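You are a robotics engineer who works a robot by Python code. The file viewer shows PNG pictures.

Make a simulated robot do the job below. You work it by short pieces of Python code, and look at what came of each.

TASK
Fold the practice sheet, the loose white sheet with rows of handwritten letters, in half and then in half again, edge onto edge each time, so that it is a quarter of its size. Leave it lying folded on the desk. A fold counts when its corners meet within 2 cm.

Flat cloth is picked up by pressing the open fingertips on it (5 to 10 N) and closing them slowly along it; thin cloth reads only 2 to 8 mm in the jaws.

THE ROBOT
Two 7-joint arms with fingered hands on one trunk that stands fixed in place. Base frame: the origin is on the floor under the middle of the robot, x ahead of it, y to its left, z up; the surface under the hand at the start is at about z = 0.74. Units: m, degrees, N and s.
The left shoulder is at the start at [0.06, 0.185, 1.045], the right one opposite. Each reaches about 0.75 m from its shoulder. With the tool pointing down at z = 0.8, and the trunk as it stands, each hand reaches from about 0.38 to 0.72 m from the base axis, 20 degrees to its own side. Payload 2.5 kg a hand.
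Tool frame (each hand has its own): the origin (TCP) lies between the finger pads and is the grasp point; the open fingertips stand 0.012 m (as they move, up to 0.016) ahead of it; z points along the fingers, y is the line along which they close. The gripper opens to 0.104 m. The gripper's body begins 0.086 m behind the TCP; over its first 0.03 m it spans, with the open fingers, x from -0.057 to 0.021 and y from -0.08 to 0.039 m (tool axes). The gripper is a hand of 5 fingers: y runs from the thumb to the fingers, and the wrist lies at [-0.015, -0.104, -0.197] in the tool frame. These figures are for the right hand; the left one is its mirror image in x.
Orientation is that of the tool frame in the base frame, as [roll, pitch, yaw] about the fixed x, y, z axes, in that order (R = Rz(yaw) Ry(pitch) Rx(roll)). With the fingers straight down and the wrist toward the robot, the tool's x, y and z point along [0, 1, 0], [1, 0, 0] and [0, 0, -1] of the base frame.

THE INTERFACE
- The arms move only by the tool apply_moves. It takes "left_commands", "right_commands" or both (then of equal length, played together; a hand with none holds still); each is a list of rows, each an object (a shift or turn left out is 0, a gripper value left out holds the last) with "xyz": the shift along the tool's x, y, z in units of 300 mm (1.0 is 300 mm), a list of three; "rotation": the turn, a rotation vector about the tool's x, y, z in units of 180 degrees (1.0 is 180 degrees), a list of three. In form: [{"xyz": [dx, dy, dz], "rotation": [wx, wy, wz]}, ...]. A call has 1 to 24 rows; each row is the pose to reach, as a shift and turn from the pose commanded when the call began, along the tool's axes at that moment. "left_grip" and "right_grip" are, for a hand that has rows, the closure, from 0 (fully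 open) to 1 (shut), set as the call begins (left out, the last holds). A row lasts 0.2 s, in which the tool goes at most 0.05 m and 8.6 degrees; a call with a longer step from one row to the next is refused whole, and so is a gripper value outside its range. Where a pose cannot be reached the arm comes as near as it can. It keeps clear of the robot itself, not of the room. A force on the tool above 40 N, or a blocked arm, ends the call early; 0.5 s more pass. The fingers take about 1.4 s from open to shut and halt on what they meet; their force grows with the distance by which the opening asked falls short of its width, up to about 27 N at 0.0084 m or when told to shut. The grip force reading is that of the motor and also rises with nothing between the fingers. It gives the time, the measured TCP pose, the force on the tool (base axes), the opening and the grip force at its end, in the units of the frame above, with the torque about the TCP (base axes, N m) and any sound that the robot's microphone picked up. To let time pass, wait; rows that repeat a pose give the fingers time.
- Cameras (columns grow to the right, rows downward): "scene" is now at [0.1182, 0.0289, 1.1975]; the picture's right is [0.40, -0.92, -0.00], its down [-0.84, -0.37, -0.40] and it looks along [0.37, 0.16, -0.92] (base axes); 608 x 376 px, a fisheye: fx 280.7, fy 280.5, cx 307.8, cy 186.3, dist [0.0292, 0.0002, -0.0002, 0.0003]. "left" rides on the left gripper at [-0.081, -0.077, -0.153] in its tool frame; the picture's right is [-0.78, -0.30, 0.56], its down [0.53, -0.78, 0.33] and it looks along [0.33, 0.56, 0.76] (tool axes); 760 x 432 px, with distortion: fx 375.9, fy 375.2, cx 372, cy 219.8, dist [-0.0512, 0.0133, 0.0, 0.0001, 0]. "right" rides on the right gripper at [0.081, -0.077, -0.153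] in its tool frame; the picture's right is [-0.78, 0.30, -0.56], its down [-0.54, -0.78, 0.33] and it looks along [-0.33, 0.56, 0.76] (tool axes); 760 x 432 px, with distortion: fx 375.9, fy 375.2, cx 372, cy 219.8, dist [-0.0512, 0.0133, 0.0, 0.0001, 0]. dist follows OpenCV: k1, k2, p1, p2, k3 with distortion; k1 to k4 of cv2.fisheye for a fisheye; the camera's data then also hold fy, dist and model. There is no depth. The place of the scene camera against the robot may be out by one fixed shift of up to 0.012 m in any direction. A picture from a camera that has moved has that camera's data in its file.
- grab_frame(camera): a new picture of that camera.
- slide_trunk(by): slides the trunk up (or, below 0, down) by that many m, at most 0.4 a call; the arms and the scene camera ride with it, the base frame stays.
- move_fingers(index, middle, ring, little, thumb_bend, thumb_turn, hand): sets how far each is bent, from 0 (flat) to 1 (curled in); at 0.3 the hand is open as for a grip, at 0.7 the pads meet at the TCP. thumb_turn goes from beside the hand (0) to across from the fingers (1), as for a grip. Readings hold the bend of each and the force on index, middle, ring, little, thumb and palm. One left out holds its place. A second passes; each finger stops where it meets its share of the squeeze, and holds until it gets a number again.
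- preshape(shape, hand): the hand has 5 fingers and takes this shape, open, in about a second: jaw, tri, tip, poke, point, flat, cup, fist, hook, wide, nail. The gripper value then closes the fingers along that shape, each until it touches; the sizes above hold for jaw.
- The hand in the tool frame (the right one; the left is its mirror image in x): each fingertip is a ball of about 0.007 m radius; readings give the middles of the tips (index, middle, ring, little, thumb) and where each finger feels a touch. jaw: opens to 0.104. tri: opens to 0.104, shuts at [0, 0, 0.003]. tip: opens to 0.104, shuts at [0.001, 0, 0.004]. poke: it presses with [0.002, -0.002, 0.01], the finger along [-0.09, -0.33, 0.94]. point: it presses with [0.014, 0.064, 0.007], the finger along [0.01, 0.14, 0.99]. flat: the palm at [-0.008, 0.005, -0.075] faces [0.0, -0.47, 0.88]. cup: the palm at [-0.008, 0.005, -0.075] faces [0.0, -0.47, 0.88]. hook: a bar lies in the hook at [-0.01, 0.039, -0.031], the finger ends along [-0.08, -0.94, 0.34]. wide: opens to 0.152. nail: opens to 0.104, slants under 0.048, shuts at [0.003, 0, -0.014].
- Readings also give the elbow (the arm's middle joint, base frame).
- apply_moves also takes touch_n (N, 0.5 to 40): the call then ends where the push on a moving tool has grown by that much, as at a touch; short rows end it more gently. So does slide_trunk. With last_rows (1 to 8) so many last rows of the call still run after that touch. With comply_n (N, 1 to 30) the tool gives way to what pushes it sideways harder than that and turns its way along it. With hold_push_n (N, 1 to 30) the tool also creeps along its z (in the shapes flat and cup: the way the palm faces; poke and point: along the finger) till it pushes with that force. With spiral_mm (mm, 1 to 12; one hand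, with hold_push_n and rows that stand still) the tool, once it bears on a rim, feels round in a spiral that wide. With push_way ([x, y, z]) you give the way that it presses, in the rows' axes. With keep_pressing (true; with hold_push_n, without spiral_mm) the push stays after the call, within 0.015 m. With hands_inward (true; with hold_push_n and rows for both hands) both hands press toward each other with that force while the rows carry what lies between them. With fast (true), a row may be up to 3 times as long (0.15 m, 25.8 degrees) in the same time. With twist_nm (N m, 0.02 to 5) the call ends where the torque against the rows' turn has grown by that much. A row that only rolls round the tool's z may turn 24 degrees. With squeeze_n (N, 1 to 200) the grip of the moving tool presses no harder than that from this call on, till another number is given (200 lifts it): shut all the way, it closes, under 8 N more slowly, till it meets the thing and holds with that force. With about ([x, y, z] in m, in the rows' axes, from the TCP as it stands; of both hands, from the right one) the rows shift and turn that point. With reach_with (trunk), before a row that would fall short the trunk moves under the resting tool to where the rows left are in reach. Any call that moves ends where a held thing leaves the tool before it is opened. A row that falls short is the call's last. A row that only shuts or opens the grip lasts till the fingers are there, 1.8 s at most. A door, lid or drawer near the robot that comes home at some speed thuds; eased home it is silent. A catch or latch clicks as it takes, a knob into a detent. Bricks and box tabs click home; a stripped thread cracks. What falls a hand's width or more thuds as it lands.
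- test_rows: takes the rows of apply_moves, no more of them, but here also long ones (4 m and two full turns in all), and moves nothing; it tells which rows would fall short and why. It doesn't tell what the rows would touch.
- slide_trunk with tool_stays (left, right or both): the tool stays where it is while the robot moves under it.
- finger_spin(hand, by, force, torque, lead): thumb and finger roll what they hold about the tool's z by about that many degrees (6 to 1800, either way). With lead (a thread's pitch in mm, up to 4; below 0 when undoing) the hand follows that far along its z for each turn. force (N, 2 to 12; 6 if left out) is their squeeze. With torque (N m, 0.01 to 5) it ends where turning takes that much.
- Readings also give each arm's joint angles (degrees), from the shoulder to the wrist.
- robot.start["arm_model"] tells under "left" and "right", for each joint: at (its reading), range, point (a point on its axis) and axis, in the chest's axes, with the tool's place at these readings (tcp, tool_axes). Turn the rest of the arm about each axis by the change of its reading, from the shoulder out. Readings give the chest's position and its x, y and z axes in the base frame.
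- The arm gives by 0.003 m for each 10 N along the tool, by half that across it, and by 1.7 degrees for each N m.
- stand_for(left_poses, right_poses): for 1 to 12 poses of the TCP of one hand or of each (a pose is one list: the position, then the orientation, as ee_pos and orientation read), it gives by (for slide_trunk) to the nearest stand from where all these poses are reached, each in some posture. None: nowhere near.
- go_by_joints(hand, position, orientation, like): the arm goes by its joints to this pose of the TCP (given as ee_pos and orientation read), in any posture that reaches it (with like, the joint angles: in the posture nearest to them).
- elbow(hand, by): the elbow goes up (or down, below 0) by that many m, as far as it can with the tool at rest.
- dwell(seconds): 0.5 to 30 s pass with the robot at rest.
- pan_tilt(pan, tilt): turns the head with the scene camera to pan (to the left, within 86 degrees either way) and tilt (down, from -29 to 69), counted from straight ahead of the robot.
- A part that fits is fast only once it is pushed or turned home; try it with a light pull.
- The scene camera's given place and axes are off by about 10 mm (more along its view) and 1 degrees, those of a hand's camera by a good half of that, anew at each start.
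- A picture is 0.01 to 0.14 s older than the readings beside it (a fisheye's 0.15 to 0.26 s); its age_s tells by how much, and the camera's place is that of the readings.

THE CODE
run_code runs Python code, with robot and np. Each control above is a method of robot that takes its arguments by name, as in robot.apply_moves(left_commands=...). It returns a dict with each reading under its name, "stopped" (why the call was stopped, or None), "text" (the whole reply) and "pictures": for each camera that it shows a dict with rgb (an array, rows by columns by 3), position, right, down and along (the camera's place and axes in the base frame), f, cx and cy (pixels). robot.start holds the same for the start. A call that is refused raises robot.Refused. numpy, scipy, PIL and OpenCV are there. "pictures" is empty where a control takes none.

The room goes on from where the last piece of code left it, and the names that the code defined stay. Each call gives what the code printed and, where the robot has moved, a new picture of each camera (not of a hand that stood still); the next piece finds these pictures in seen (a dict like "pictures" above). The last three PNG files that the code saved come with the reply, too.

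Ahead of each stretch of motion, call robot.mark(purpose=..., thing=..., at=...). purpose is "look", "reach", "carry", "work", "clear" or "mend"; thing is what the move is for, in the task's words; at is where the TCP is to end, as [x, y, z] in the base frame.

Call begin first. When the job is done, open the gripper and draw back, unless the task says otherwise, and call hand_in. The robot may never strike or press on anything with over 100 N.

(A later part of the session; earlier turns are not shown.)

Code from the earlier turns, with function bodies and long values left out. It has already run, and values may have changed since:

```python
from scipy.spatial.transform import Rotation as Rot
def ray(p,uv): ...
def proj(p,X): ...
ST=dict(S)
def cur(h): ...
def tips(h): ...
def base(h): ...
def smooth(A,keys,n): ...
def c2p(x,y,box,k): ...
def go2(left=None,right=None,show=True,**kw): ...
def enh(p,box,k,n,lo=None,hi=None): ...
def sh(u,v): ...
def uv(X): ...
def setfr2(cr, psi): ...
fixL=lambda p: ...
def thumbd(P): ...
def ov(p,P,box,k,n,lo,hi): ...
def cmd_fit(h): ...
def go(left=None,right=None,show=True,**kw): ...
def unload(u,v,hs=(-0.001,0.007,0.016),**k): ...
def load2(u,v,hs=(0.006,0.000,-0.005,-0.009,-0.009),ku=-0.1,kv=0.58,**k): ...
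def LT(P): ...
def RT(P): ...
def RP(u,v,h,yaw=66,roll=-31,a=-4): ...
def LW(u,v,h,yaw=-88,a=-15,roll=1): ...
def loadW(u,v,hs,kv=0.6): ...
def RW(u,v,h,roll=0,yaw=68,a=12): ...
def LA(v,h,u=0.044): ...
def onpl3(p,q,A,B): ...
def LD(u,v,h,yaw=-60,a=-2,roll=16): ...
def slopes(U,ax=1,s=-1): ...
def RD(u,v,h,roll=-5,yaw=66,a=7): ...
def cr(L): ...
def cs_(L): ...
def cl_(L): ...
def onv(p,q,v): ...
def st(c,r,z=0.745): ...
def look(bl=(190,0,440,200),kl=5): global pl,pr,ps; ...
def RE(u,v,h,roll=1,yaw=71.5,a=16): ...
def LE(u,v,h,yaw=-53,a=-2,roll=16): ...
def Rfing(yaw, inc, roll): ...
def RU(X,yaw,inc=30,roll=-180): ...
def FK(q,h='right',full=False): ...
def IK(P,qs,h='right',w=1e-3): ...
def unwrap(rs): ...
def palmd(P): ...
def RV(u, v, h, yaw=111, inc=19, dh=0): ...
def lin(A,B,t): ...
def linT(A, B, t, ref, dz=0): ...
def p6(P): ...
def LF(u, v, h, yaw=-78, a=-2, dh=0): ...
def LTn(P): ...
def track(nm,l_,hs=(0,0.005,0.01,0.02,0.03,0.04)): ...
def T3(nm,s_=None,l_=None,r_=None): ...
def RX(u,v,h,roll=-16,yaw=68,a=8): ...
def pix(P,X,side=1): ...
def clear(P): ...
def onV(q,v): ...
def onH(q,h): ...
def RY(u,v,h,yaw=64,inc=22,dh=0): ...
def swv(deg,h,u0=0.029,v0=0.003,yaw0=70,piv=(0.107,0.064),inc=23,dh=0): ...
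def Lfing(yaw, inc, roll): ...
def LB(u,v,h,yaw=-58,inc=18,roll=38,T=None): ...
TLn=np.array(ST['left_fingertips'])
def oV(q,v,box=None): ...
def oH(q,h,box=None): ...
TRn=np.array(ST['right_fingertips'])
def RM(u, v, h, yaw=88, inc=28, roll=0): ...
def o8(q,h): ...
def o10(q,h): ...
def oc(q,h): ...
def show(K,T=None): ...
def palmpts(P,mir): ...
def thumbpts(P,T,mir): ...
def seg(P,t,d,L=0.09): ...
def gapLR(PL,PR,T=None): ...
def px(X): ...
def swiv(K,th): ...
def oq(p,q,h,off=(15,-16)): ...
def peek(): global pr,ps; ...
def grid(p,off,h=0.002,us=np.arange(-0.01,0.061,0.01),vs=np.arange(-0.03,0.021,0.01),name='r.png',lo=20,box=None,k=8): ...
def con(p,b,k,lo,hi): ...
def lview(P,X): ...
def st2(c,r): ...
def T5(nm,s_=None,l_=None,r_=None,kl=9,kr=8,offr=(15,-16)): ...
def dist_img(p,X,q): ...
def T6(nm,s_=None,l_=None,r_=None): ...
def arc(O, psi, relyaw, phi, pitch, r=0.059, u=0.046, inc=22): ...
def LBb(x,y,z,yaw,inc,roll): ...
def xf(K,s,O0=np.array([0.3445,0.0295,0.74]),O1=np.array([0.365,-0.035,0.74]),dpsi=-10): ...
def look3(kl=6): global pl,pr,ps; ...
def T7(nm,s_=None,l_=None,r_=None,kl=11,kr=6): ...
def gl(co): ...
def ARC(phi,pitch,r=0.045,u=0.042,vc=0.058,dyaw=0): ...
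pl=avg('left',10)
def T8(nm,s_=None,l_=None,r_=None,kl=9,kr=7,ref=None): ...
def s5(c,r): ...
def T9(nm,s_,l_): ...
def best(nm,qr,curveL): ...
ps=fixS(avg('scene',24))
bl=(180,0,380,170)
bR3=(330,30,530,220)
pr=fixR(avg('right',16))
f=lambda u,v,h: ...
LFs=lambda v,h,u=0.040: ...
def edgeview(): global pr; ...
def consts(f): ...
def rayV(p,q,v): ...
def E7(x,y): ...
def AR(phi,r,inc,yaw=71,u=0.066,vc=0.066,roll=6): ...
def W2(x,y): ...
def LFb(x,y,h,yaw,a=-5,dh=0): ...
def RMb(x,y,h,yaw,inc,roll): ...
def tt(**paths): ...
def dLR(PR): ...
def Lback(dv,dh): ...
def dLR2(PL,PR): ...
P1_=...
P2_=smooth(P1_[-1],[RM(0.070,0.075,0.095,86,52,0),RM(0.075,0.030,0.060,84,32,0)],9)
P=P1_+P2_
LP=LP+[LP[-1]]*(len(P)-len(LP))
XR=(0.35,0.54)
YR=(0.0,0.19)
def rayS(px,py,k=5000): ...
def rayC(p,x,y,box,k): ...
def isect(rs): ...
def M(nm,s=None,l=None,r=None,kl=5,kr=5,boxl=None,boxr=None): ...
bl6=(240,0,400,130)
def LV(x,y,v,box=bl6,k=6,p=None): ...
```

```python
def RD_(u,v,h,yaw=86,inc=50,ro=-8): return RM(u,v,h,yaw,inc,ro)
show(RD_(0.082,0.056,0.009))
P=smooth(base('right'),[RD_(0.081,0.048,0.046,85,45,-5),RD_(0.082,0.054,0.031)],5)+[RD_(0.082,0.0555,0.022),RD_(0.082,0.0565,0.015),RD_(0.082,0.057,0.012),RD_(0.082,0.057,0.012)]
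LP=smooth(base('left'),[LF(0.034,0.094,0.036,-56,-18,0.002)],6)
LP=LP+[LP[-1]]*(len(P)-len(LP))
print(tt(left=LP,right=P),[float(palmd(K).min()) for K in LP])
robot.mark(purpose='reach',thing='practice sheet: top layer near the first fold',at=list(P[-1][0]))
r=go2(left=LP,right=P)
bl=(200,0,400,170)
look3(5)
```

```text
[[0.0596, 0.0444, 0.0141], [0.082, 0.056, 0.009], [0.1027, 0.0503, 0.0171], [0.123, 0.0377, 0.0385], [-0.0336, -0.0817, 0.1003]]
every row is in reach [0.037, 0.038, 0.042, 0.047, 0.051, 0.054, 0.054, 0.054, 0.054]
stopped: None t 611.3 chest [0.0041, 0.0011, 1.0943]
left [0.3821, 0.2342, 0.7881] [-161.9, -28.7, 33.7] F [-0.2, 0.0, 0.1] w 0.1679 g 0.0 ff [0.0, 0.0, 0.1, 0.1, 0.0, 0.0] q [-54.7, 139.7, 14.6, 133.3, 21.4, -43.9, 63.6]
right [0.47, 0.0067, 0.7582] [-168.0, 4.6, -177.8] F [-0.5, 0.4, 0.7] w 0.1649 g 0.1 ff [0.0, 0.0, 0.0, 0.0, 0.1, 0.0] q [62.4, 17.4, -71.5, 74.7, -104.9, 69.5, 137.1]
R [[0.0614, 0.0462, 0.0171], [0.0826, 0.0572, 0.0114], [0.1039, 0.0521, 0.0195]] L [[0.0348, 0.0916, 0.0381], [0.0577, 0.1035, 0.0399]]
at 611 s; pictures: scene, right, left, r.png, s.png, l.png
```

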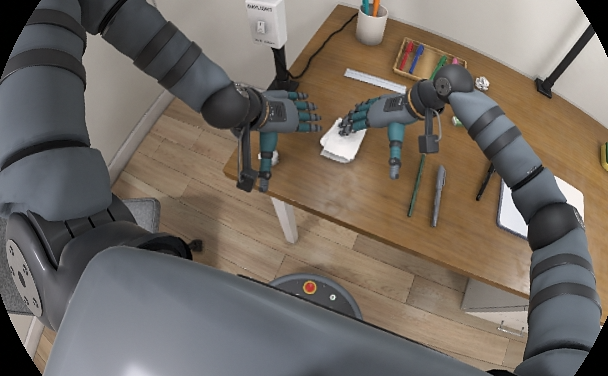

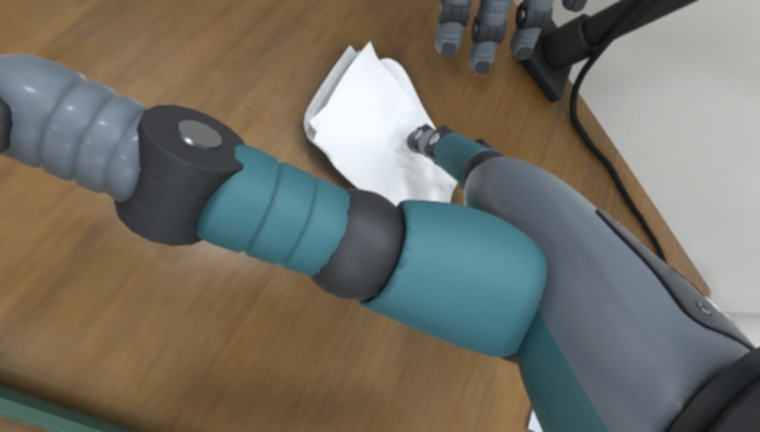

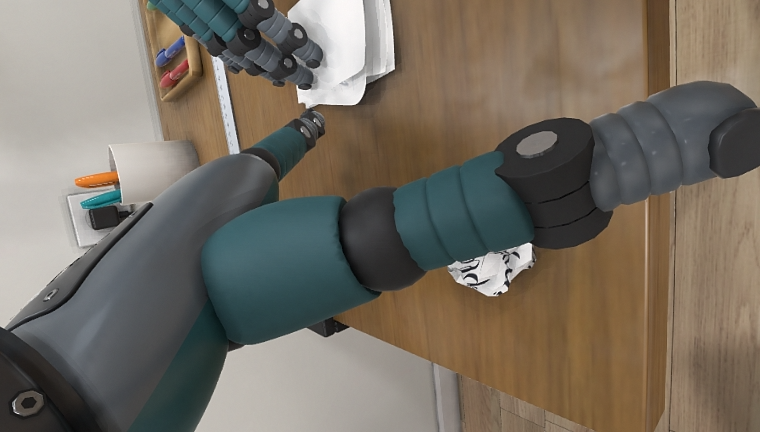

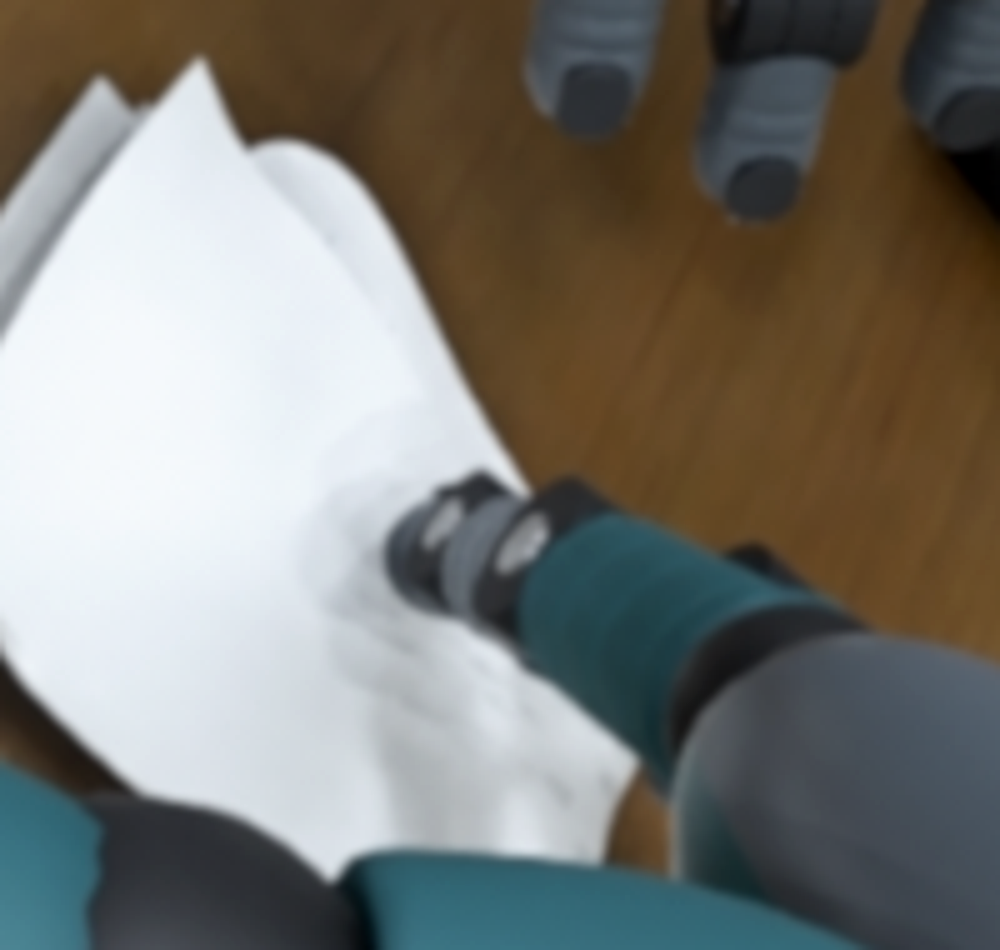

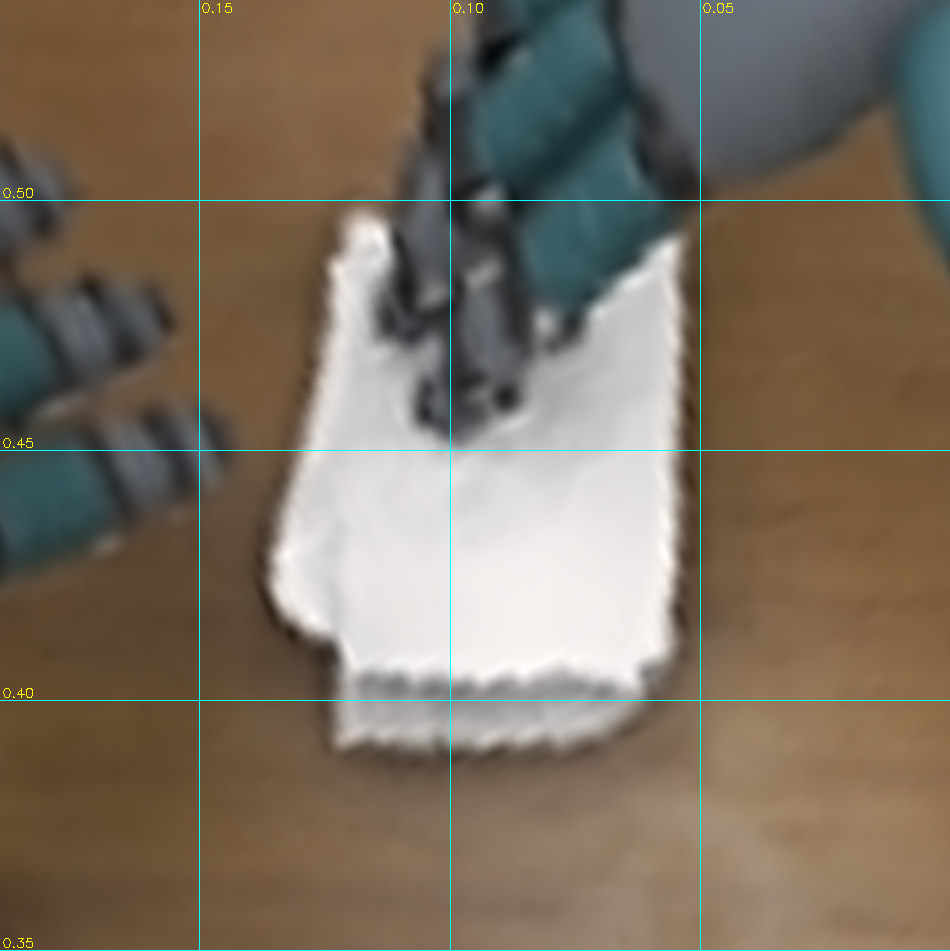

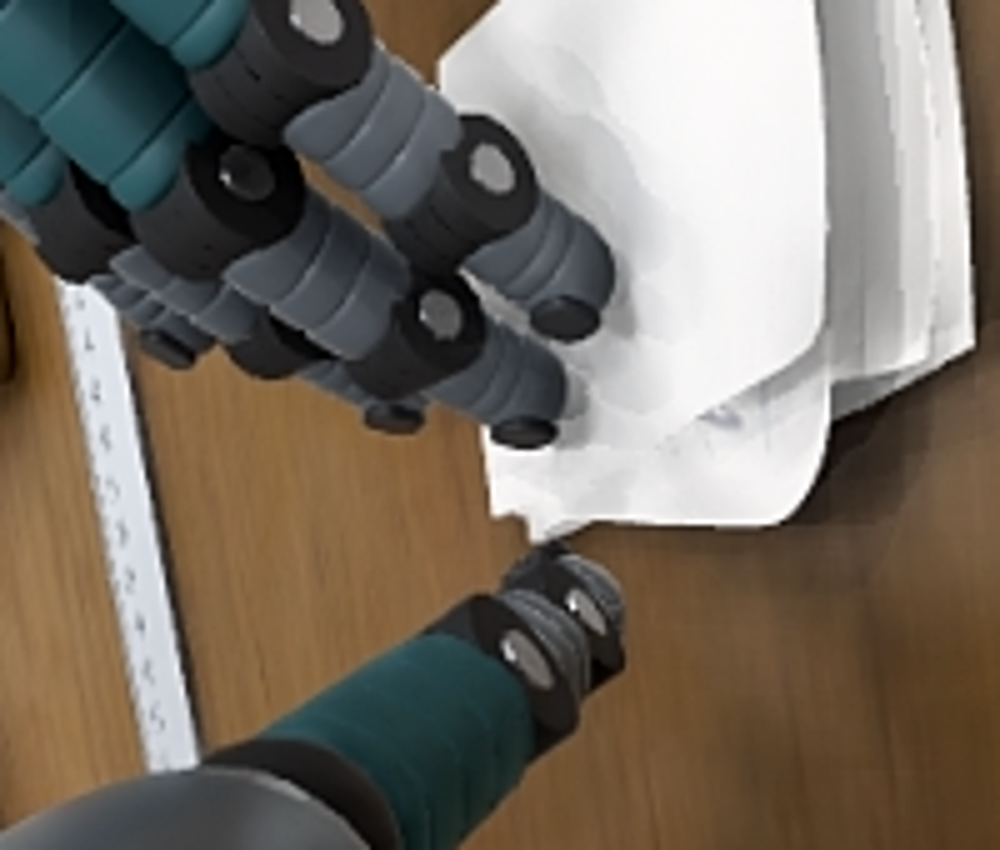

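```python
M('LL',s=(343,675),l=(818,345)); M('LL',l=(818,345),r=(200,57)); M('LR',s=(335,745),l=(975,347)); M('LR',l=(975,347),r=(102,75)); M('UR',l=(925,358),r=(143,105))
M('UL',s=(280,612),l=(808,500)); M('UL',l=(808,500),r=(320,147))
M('CL',s=(350,212),l=(492,517)); M('CR',s=(330,258),l=(535,545))
def LH(x,y,h,box=None,k=5,p=None):
    o,d=rayC(p or pl,x,y,box or bl,k); t=(0.74+h-o[2])/d[2]; return np.ravel(uv(o+t*d)).round(4).tolist()
for h in (0.008,0.013): print(h,[LH(*q,h) for q in ((830,420),(820,480),(775,525),(700,523),(590,522))])
print([LH(*q,h) for q,h in (((818,345),0.028),((740,392),0.02),((690,420),0.015),((650,450),0.012))])
enh(pl,(280,40,410,120),8,'l.png',170,255)
```

```text
LL [0.0012, 0.0643, 0.0244] [0.0031, 0.0031]
LL [0.0044, 0.0651, 0.0231] [0.0014, 0.0014]
LR [-0.0064, 0.0666, 0.0108] [0.0013, 0.0013]
LR [-0.0021, 0.0664, 0.0078] [0.0002, 0.0002]
UR [0.0035, 0.0664, 0.0097] [0.0005, 0.0005]
UL [0.0166, 0.0784, 0.016] [0.0021, 0.0021]
UL [0.0217, 0.0792, 0.0135] [0.0003, 0.0003]
CL [0.0987, 0.0694, 0.0109] [0.0014, 0.0014]
CR [0.0919, 0.074, 0.0078] [0.0018, 0.0018]
0.008 [[0.0234, 0.0697, 0.008], [0.0262, 0.0763, 0.008], [0.0358, 0.0803, 0.008], [0.0517, 0.0779, 0.008], [0.0781, 0.0741, 0.008]]
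0.013 [[0.0174, 0.071, 0.013], [0.0201, 0.0773, 0.013], [0.0294, 0.0811, 0.013], [0.0447, 0.0788, 0.013], [0.0703, 0.0752, 0.013]]
[[0.0003, 0.0671, 0.028], [0.0247, 0.0669, 0.02], [0.042, 0.0668, 0.015], [0.0557, 0.068, 0.012]]
at 611 s; pictures: l.png
```

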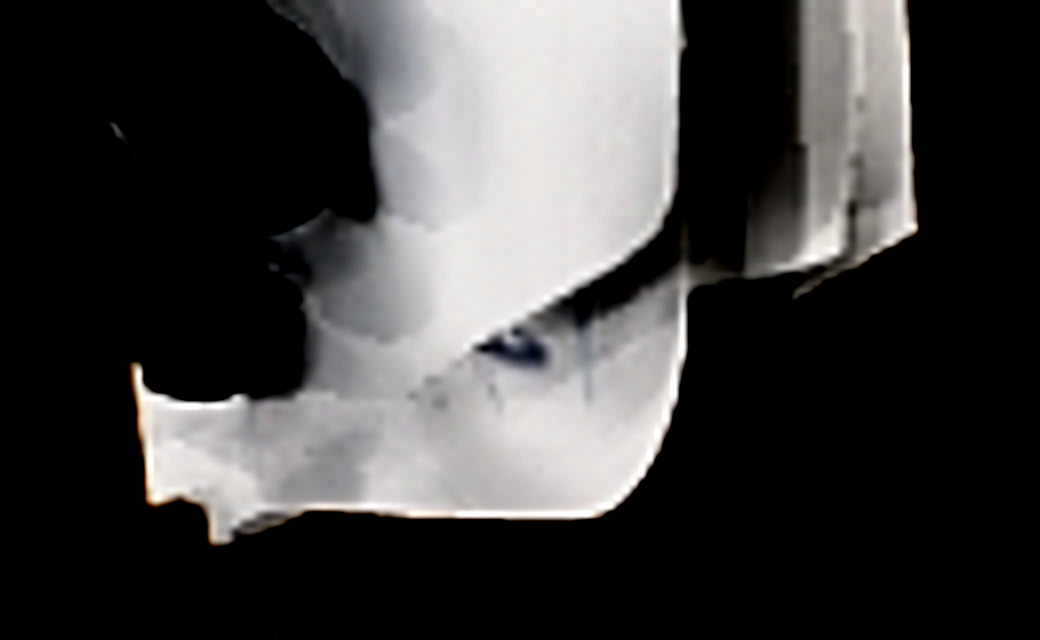

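```python
for h in ('left','right'):
    for t in tips(h)[:2]:
        ql=(np.ravel(proj(pl,t))-np.array(bl[:2]))*5; qr=(np.ravel(proj(pr,t))-np.array(bR3[:2]))*5
        o=np.array(ps['position']); X=o+(t-o)*(0.745-o[2])/(t[2]-o[2])
        print(h,np.round(uv(t),4).tolist(),'l',ql.round(),'r',qr.round(),'s',np.round([(YR[1]-X[1])*5000,(XR[1]-X[0])*5000]))
M('Lidx',s=(195,445),r=(582,80),l=(578,597)); M('Lidx',r=(582,80),l=(578,597)); M('Rmid',s=(410,305),l=(525,400))
```

```text
left [[0.0348, 0.0916, 0.0381]] l [581. 621.] r [575.  68.] s [180. 432.]
left [[0.0577, 0.1035, 0.0399]] l [482. 737.] r [741. 156.] s [121. 299.]
right [[0.0614, 0.0462, 0.0171]] l [573. 280.] r [441. 555.] s [447. 380.]
right [[0.0826, 0.0572, 0.0114]] l [537. 401.] r [554. 628.] s [401. 290.]
Lidx [0.034, 0.0889, 0.0387] [0.0017, 0.0003, 0.0016]
Lidx [0.035, 0.0889, 0.039] [0.0007, 0.0007]
Rmid [0.0786, 0.0561, 0.0148] [0.0018, 0.0018]
at 611 s; pictures: none, as the robot has not moved
```

```python
for h,T in (('left',TLn),('right',TRn)):
    C=cur(h); B=base(h)
    print(h,'dTCP',(C[0]-B[0]).round(4),'drot',np.degrees(Rot.from_matrix(C[1]@B[1].T).as_rotvec()).round(2))
    print(((tips(h)-C[0])@C[1]-np.array(T)).round(4)[:3])
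print({k:v for k,v in ST.items() if 'bend' in k})
```

```text
left dTCP [0.001  0.0005 0.0013] drot [ 0.23 -0.19 -0.25]
[[-0.0009  0.0017 -0.0022]
 [ 0.0003 -0.0003 -0.0005]
 [-0.      0.      0.    ]]
right dTCP [ 0.0013  0.0007 -0.    ] drot [-0.22  0.52  0.04]
[[-0.0006 -0.0001 -0.0001]
 [ 0.0006 -0.0005  0.0002]
 [ 0.     -0.     -0.    ]]
{'left_bend': [0.0, 0.0, 0.0, 0.0, 0.02, 0.03], 'right_bend': [0.05, 0.04, 0.05, 0.0, 0.05, 0.02]}
at 611 s; pictures: none, as the robot has not moved
```

```python
C=cur('left'); TLn=np.array(TLn,float); TLn[:2]=((tips('left')-C[0])@C[1])[:2]
def LPn(u,v,h,yaw=-56,a=-18,dh=0.005): return LF(u,v,h,yaw,a,dh)
show(LPn(0.033,0.076,0.007),TLn); print(palmd(LPn(0.033,0.076,0.005)))
LP=[LPn(0.033,0.084,0.032),LPn(0.033,0.078,0.024),LPn(0.033,0.0765,0.016),LPn(0.033,0.076,0.010),LPn(0.033,0.076,0.0065),LPn(0.033,0.076,0.0065),LPn(0.033,0.076,0.0065)]
print(tt(left=LP))
robot.mark(purpose='work',thing='practice sheet: pin the inner layer',at=list(LP[-1][0]))
r=go2(left=LP)
look3(5)
```

```text
[[0.033, 0.076, 0.007], [0.0555, 0.0877, 0.012], [0.0637, 0.0992, 0.0312], [0.0584, 0.1165, 0.0596], [-0.1471, 0.0887, 0.0325]]
[0.041 0.034]
left hand would fall short: row 4, 5, 6, 7 (row 4: joint 1, 2 at its end (1 is at the shoulder); short by 0.008 m and 0.0 degrees; another posture of the arm reaches the last pose; with reach_with the
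stopped: None t 612.2 chest [0.0042, 0.0009, 1.0939]
left [0.3784, 0.218, 0.7704] [-162.0, -36.3, 33.8] F [0.2, 0.4, -0.6] w 0.168 g 0.1 ff [0.0, 0.0, 0.0, 0.1, 0.0, 0.0] q [-66.4, 146.4, 18.8, 135.0, 12.5, -61.3, 73.3]
R [[0.0616, 0.046, 0.0175], [0.0828, 0.057, 0.0119], [0.1041, 0.0519, 0.02]] L [[0.0331, 0.0761, 0.0196], [0.0557, 0.0877, 0.0247]]
at 612 s; pictures: scene, left, r.png, s.png, l.png
```

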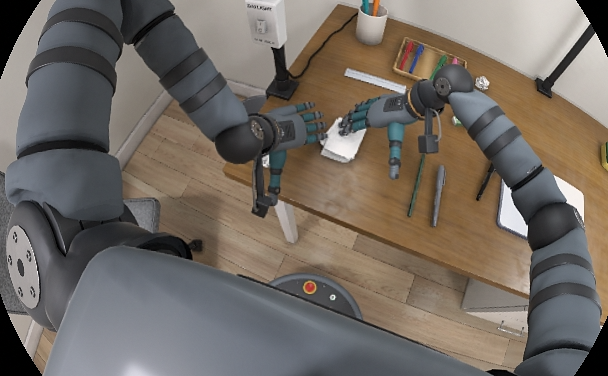

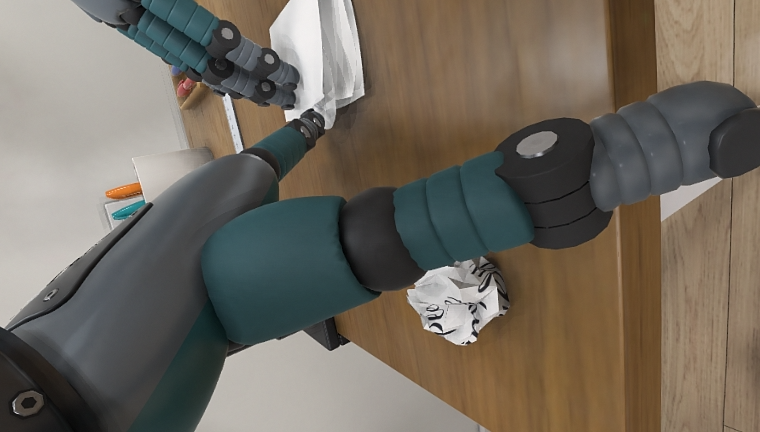

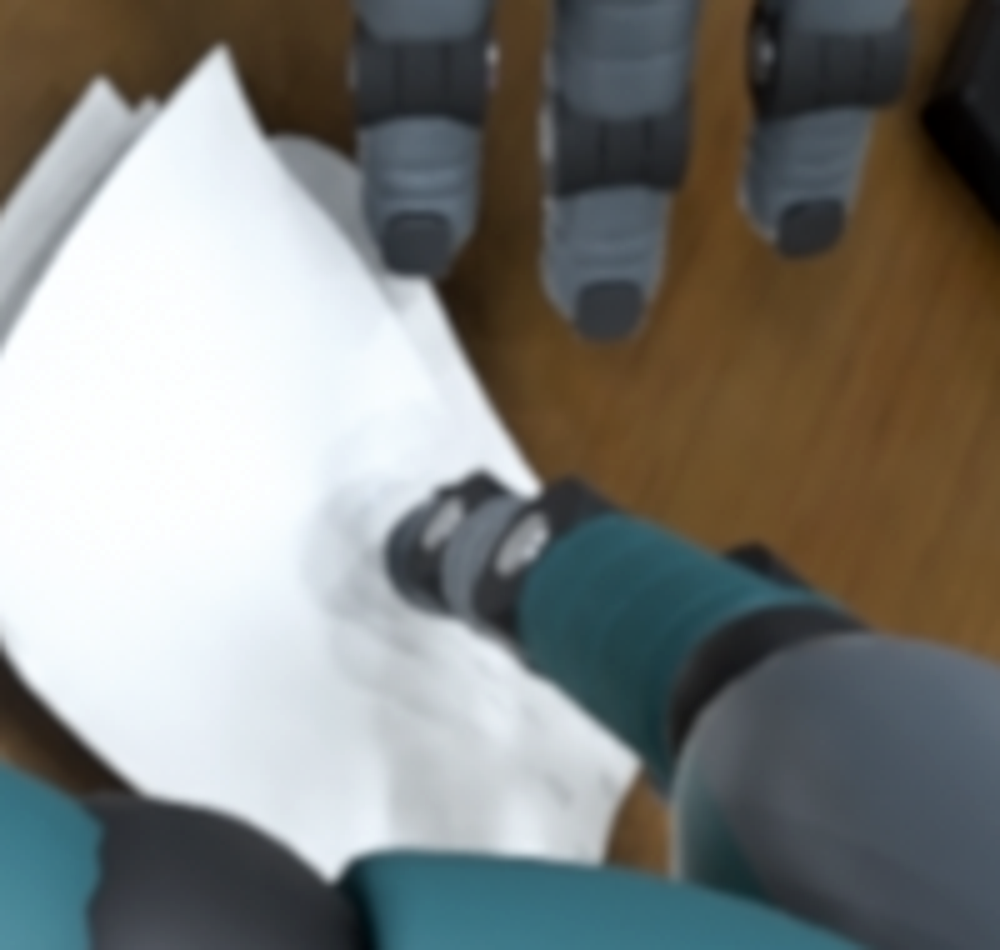

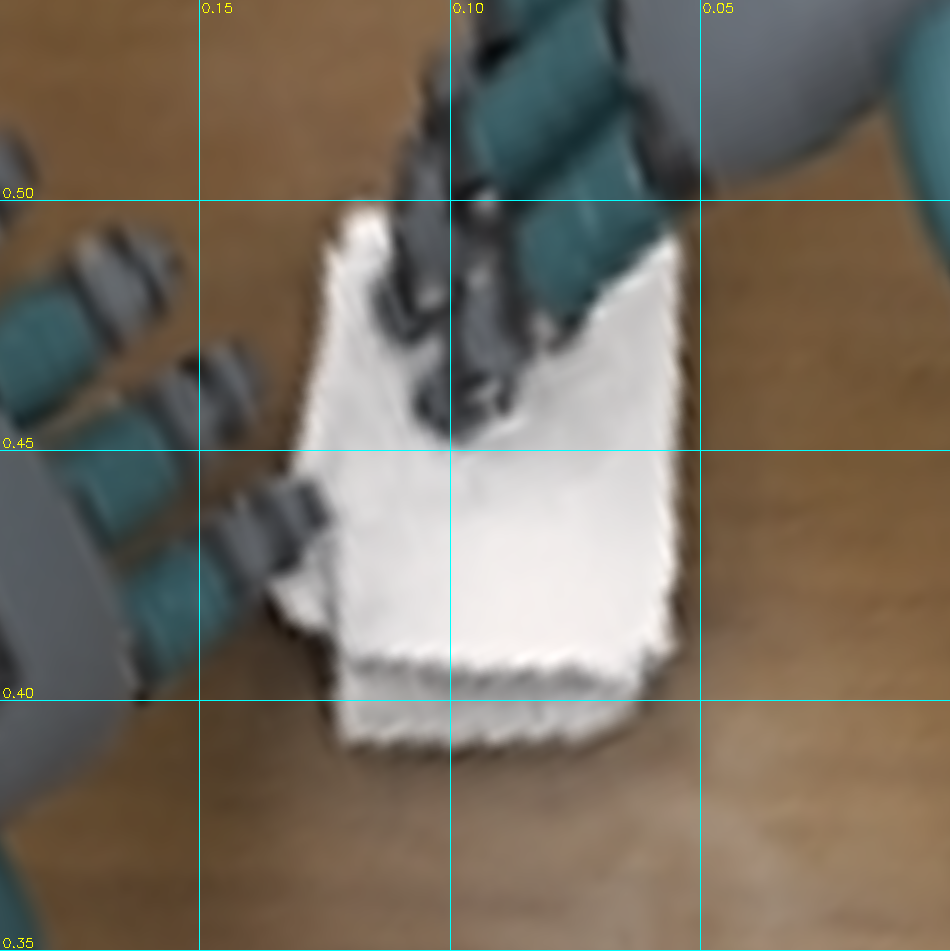

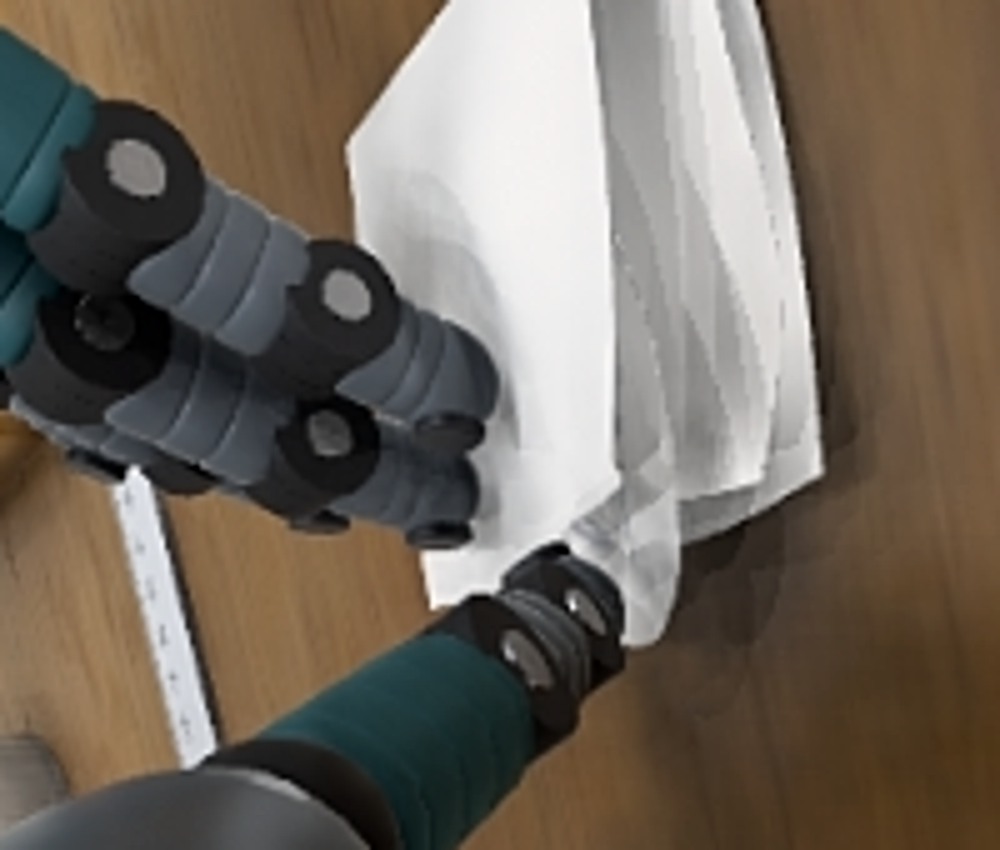

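```python
def ok(**paths):
    t=tt(**paths)
    if not t.startswith('every row'): raise RuntimeError(t)
    return True
cmd_fit('left')
show(base('left'),TLn)
for yaw in (-56,-60,-64,-68):
    for a in (-12,-15,-18):
        K=LF(0.033,0.076,0.003,yaw,a,0.002); K2=LF(0.045,0.060,0.005,yaw,a,0.002)
        print(yaw,a,palmd(K).min(),tt(left=[K])[:75],'|',tt(left=[K,K2])[:40], np.round(uv(K[0]+K[1]@TLn[1]),4))
```

```text
[[0.0327, 0.0772, 0.0182], [0.0552, 0.0889, 0.0231], [0.0635, 0.1005, 0.0423], [0.0582, 0.118, 0.0705], [-0.1474, 0.0903, 0.0439]]
-56 -12 0.021 every row is in reach | every row is in reach [[0.0563 0.0869 0.005 ]]
-56 -15 0.027 every row is in reach | every row is in reach [[0.0561 0.0874 0.005 ]]
-56 -18 0.034 every row is in reach | left hand would fall short: row 2 (row 2 [[0.0559 0.0879 0.005 ]]
-60 -12 0.017 every row is in reach | every row is in reach [[0.0571 0.0853 0.005 ]]
-60 -15 0.023 every row is in reach | every row is in reach [[0.0569 0.0858 0.005 ]]
-60 -18 0.029 every row is in reach | every row is in reach [[0.0566 0.0863 0.005 ]]
-64 -12 0.013 every row is in reach | every row is in reach [[0.0576 0.0836 0.005 ]]
-64 -15 0.019 every row is in reach | every row is in reach [[0.0575 0.0841 0.005 ]]
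-64 -18 0.025 every row is in reach | every row is in reach [[0.0573 0.0846 0.005 ]]
-68 -12 0.009 every row is in reach | every row is in reach [[0.0581 0.0819 0.005 ]]
-68 -15 0.015 every row is in reach | every row is in reach [[0.058  0.0824 0.005 ]]
-68 -18 0.021 every row is in reach | every row is in reach [[0.0578 0.0829 0.005 ]]
at 612 s; pictures: scene
```

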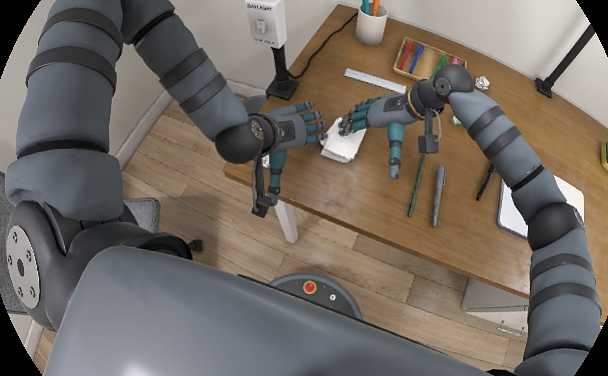

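```python
def LPn(u,v,h,yaw=-57,a=-14,dh=0.003): return LF(u,v,h,yaw,a,dh)
LP=[LPn(0.033,0.077,0.016,-56.5,-16,0.004),LPn(0.033,0.0768,0.012),LPn(0.033,0.0765,0.008),LPn(0.033,0.0765,0.0055),LPn(0.033,0.0765,0.0055),LPn(0.033,0.0765,0.0055)]
print(palmd(LP[-1])); ok(left=LP+[LPn(0.033,0.0765,0.002)])
r=go2(left=LP)
look3(5)
```

```text
[0.033 0.025]
stopped: stopped in row 6 (right hand): the held thing left the tool; the commanded pose is now the measured one t 614.0 chest [0.0038, 0.0009, 1.0972]
left [0.3839, 0.2206, 0.7507] [-165.8, -30.9, 32.7] F [-0.3, 0.7, 0.8] w 0.1685 g 0.1 ff [0.0, 0.1, 0.1, 0.1, 0.0, 0.1] q [-67.1, 141.8, 15.5, 129.9, 4.0, -49.0, 74.9]
stopped: stopped in row 2 (right hand): the held thing left the tool; the commanded pose is now the measured one t 615.0 chest [0.0047, 0.0016, 1.0965]
left [0.3842, 0.221, 0.751] [-165.7, -31.4, 32.8] F [1.2, 0.7, 0.2] w 0.1683 g 0.0 ff [0.0, 0.0, 0.0, 0.0, 0.0, 0.0] q [-66.0, 145.4, 13.2, 130.1, 2.8, -49.5, 79.3]
stopped: None t 615.4 chest [0.0047, 0.0016, 1.0965]
left [0.3835, 0.2207, 0.7507] [-165.7, -31.4, 32.8] F [-0.2, 0.7, 0.1] w 0.1684 g 0.0 ff [0.0, 0.1, 0.0, 0.0, 0.0, 0.0] q [-66.1, 145.4, 13.2, 130.2, 2.7, -49.8, 79.4]
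R [[0.0615, 0.046, 0.017], [0.0827, 0.057, 0.0113], [0.104, 0.0519, 0.0195]] L [[0.0346, 0.0747, 0.0064], [0.0565, 0.0863, 0.0093]]
at 615 s; pictures: scene, left, r.png, s.png, l.png
```

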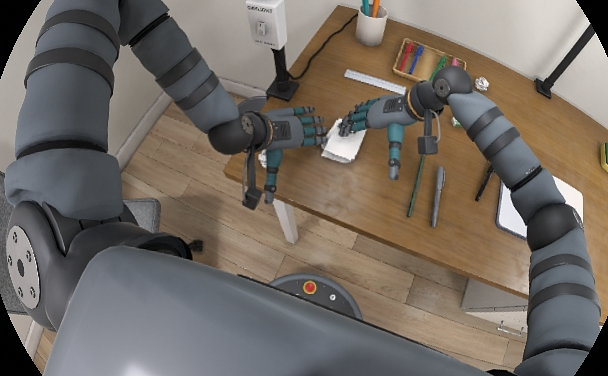

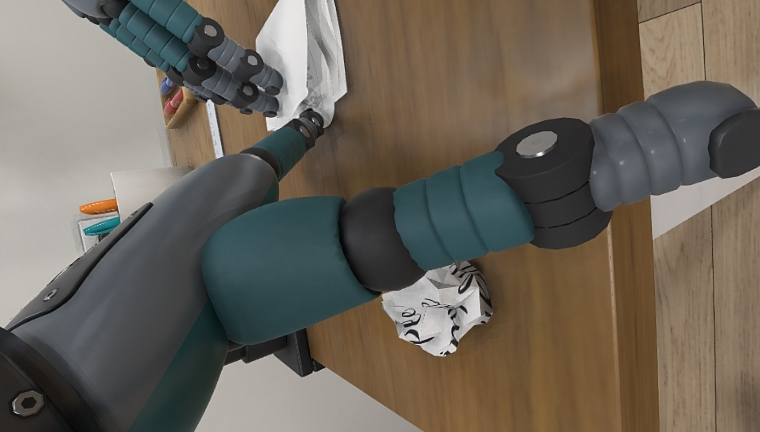

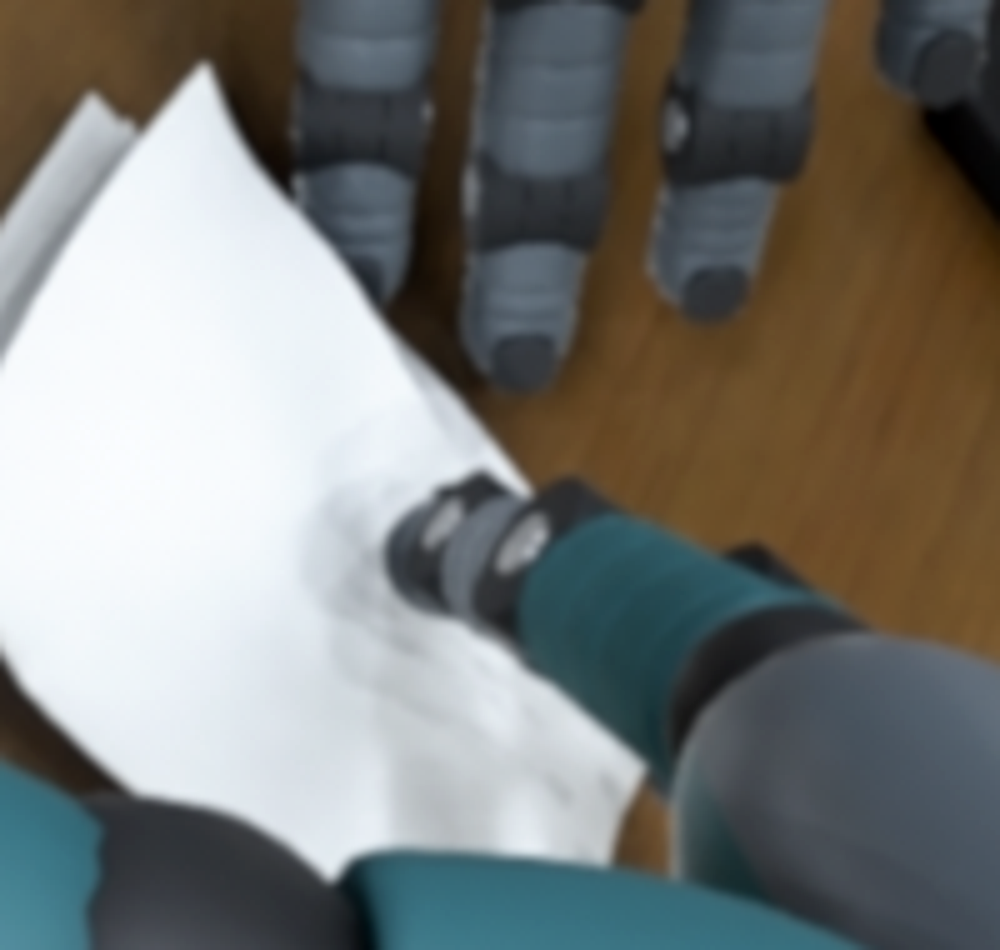

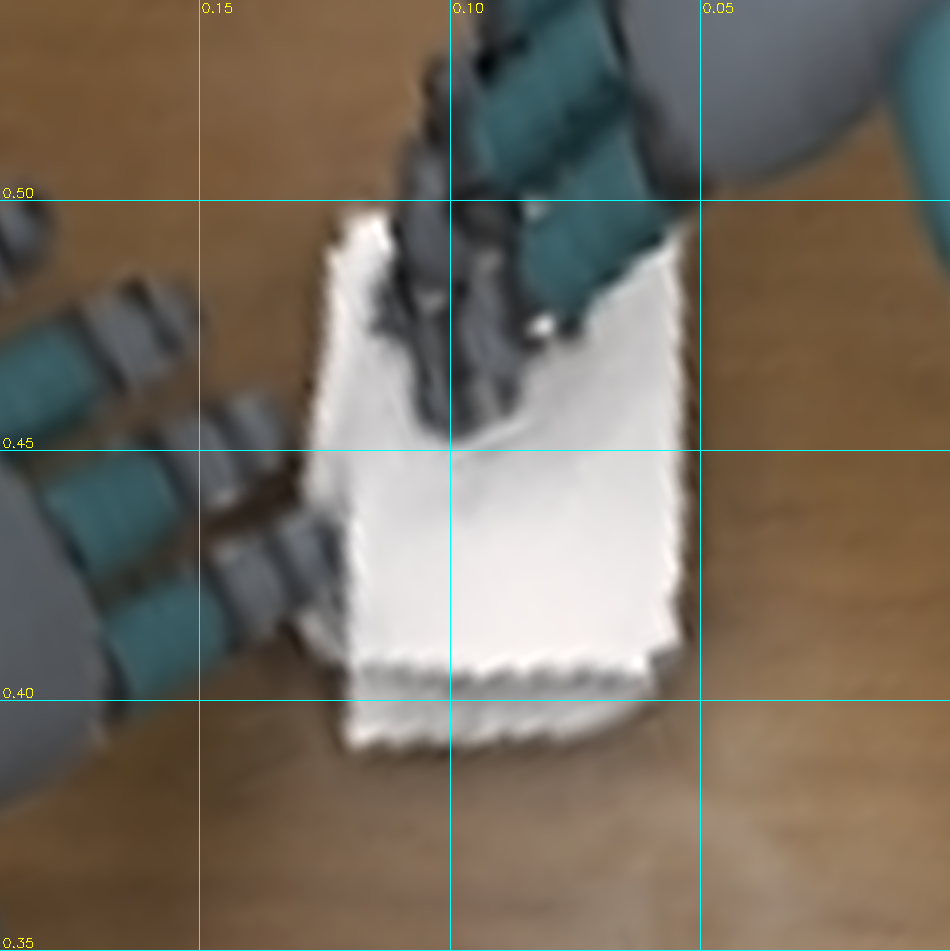

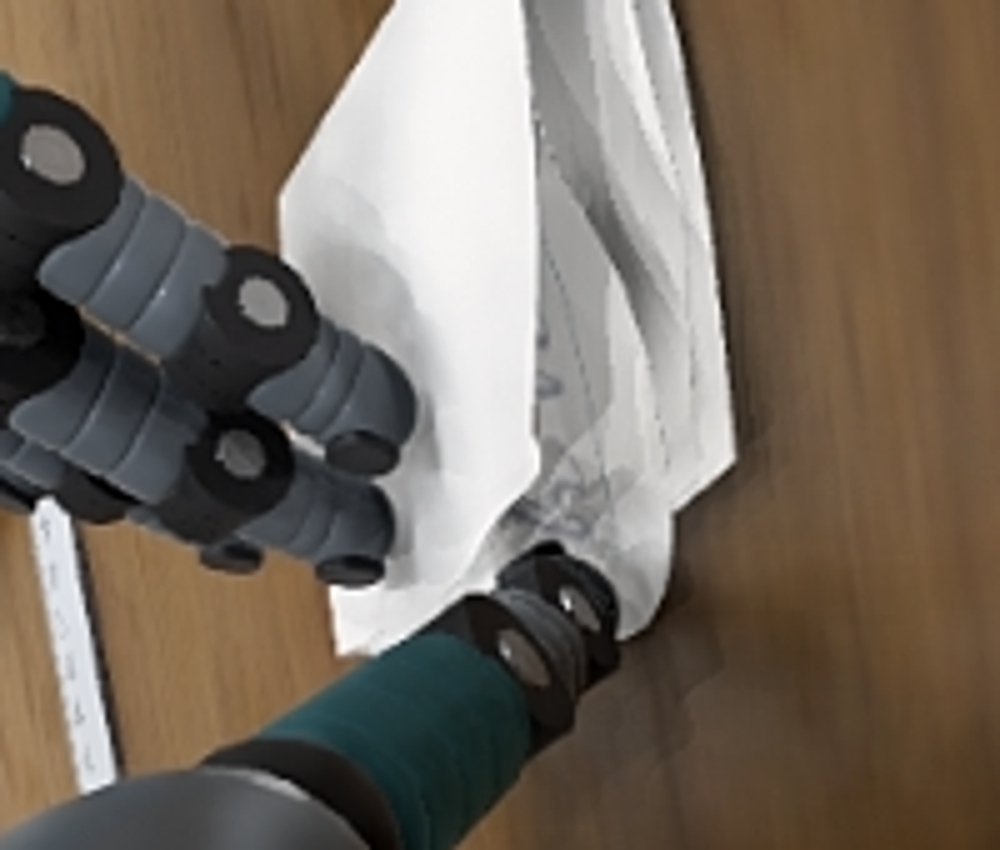

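```python
LP=[LPn(0.033,0.0765,0.0038)]+[LPn(0.033,0.0765,0.0028)]*3
P=[RD_(0.082,0.057,0.009)]+[RD_(0.082,0.057,0.0072)]*3
ok(left=LP,right=P)
r=go2(left=LP,right=P)
look3(5)
```

```text
stopped: None t 616.8 chest [0.0045, 0.0014, 1.0969]
left [0.3848, 0.2223, 0.7489] [-165.7, -31.3, 32.7] F [-0.7, -1.3, 2.2] w 0.1684 g 0.4 ff [0.2, 0.1, 0.0, 0.1, 0.0, 0.1] q [-66.5, 146.3, 12.6, 129.8, 1.7, -49.8, 81.0]
right [0.4695, 0.0047, 0.7533] [-168.4, 5.2, -177.9] F [0.2, 0.4, 0.8] w 0.1649 g 0.1 ff [0.0, 0.0, 0.0, 0.1, 0.0, 0.0] q [61.4, 17.7, -71.7, 74.7, -105.5, 68.1, 136.6]
R [[0.0611, 0.0442, 0.0127], [0.0827, 0.0555, 0.0085], [0.1036, 0.05, 0.0156]] L [[0.0348, 0.073, 0.0065], [0.0575, 0.0878, 0.0075]]
at 617 s; pictures: scene, right, r.png, s.png, l.png
```

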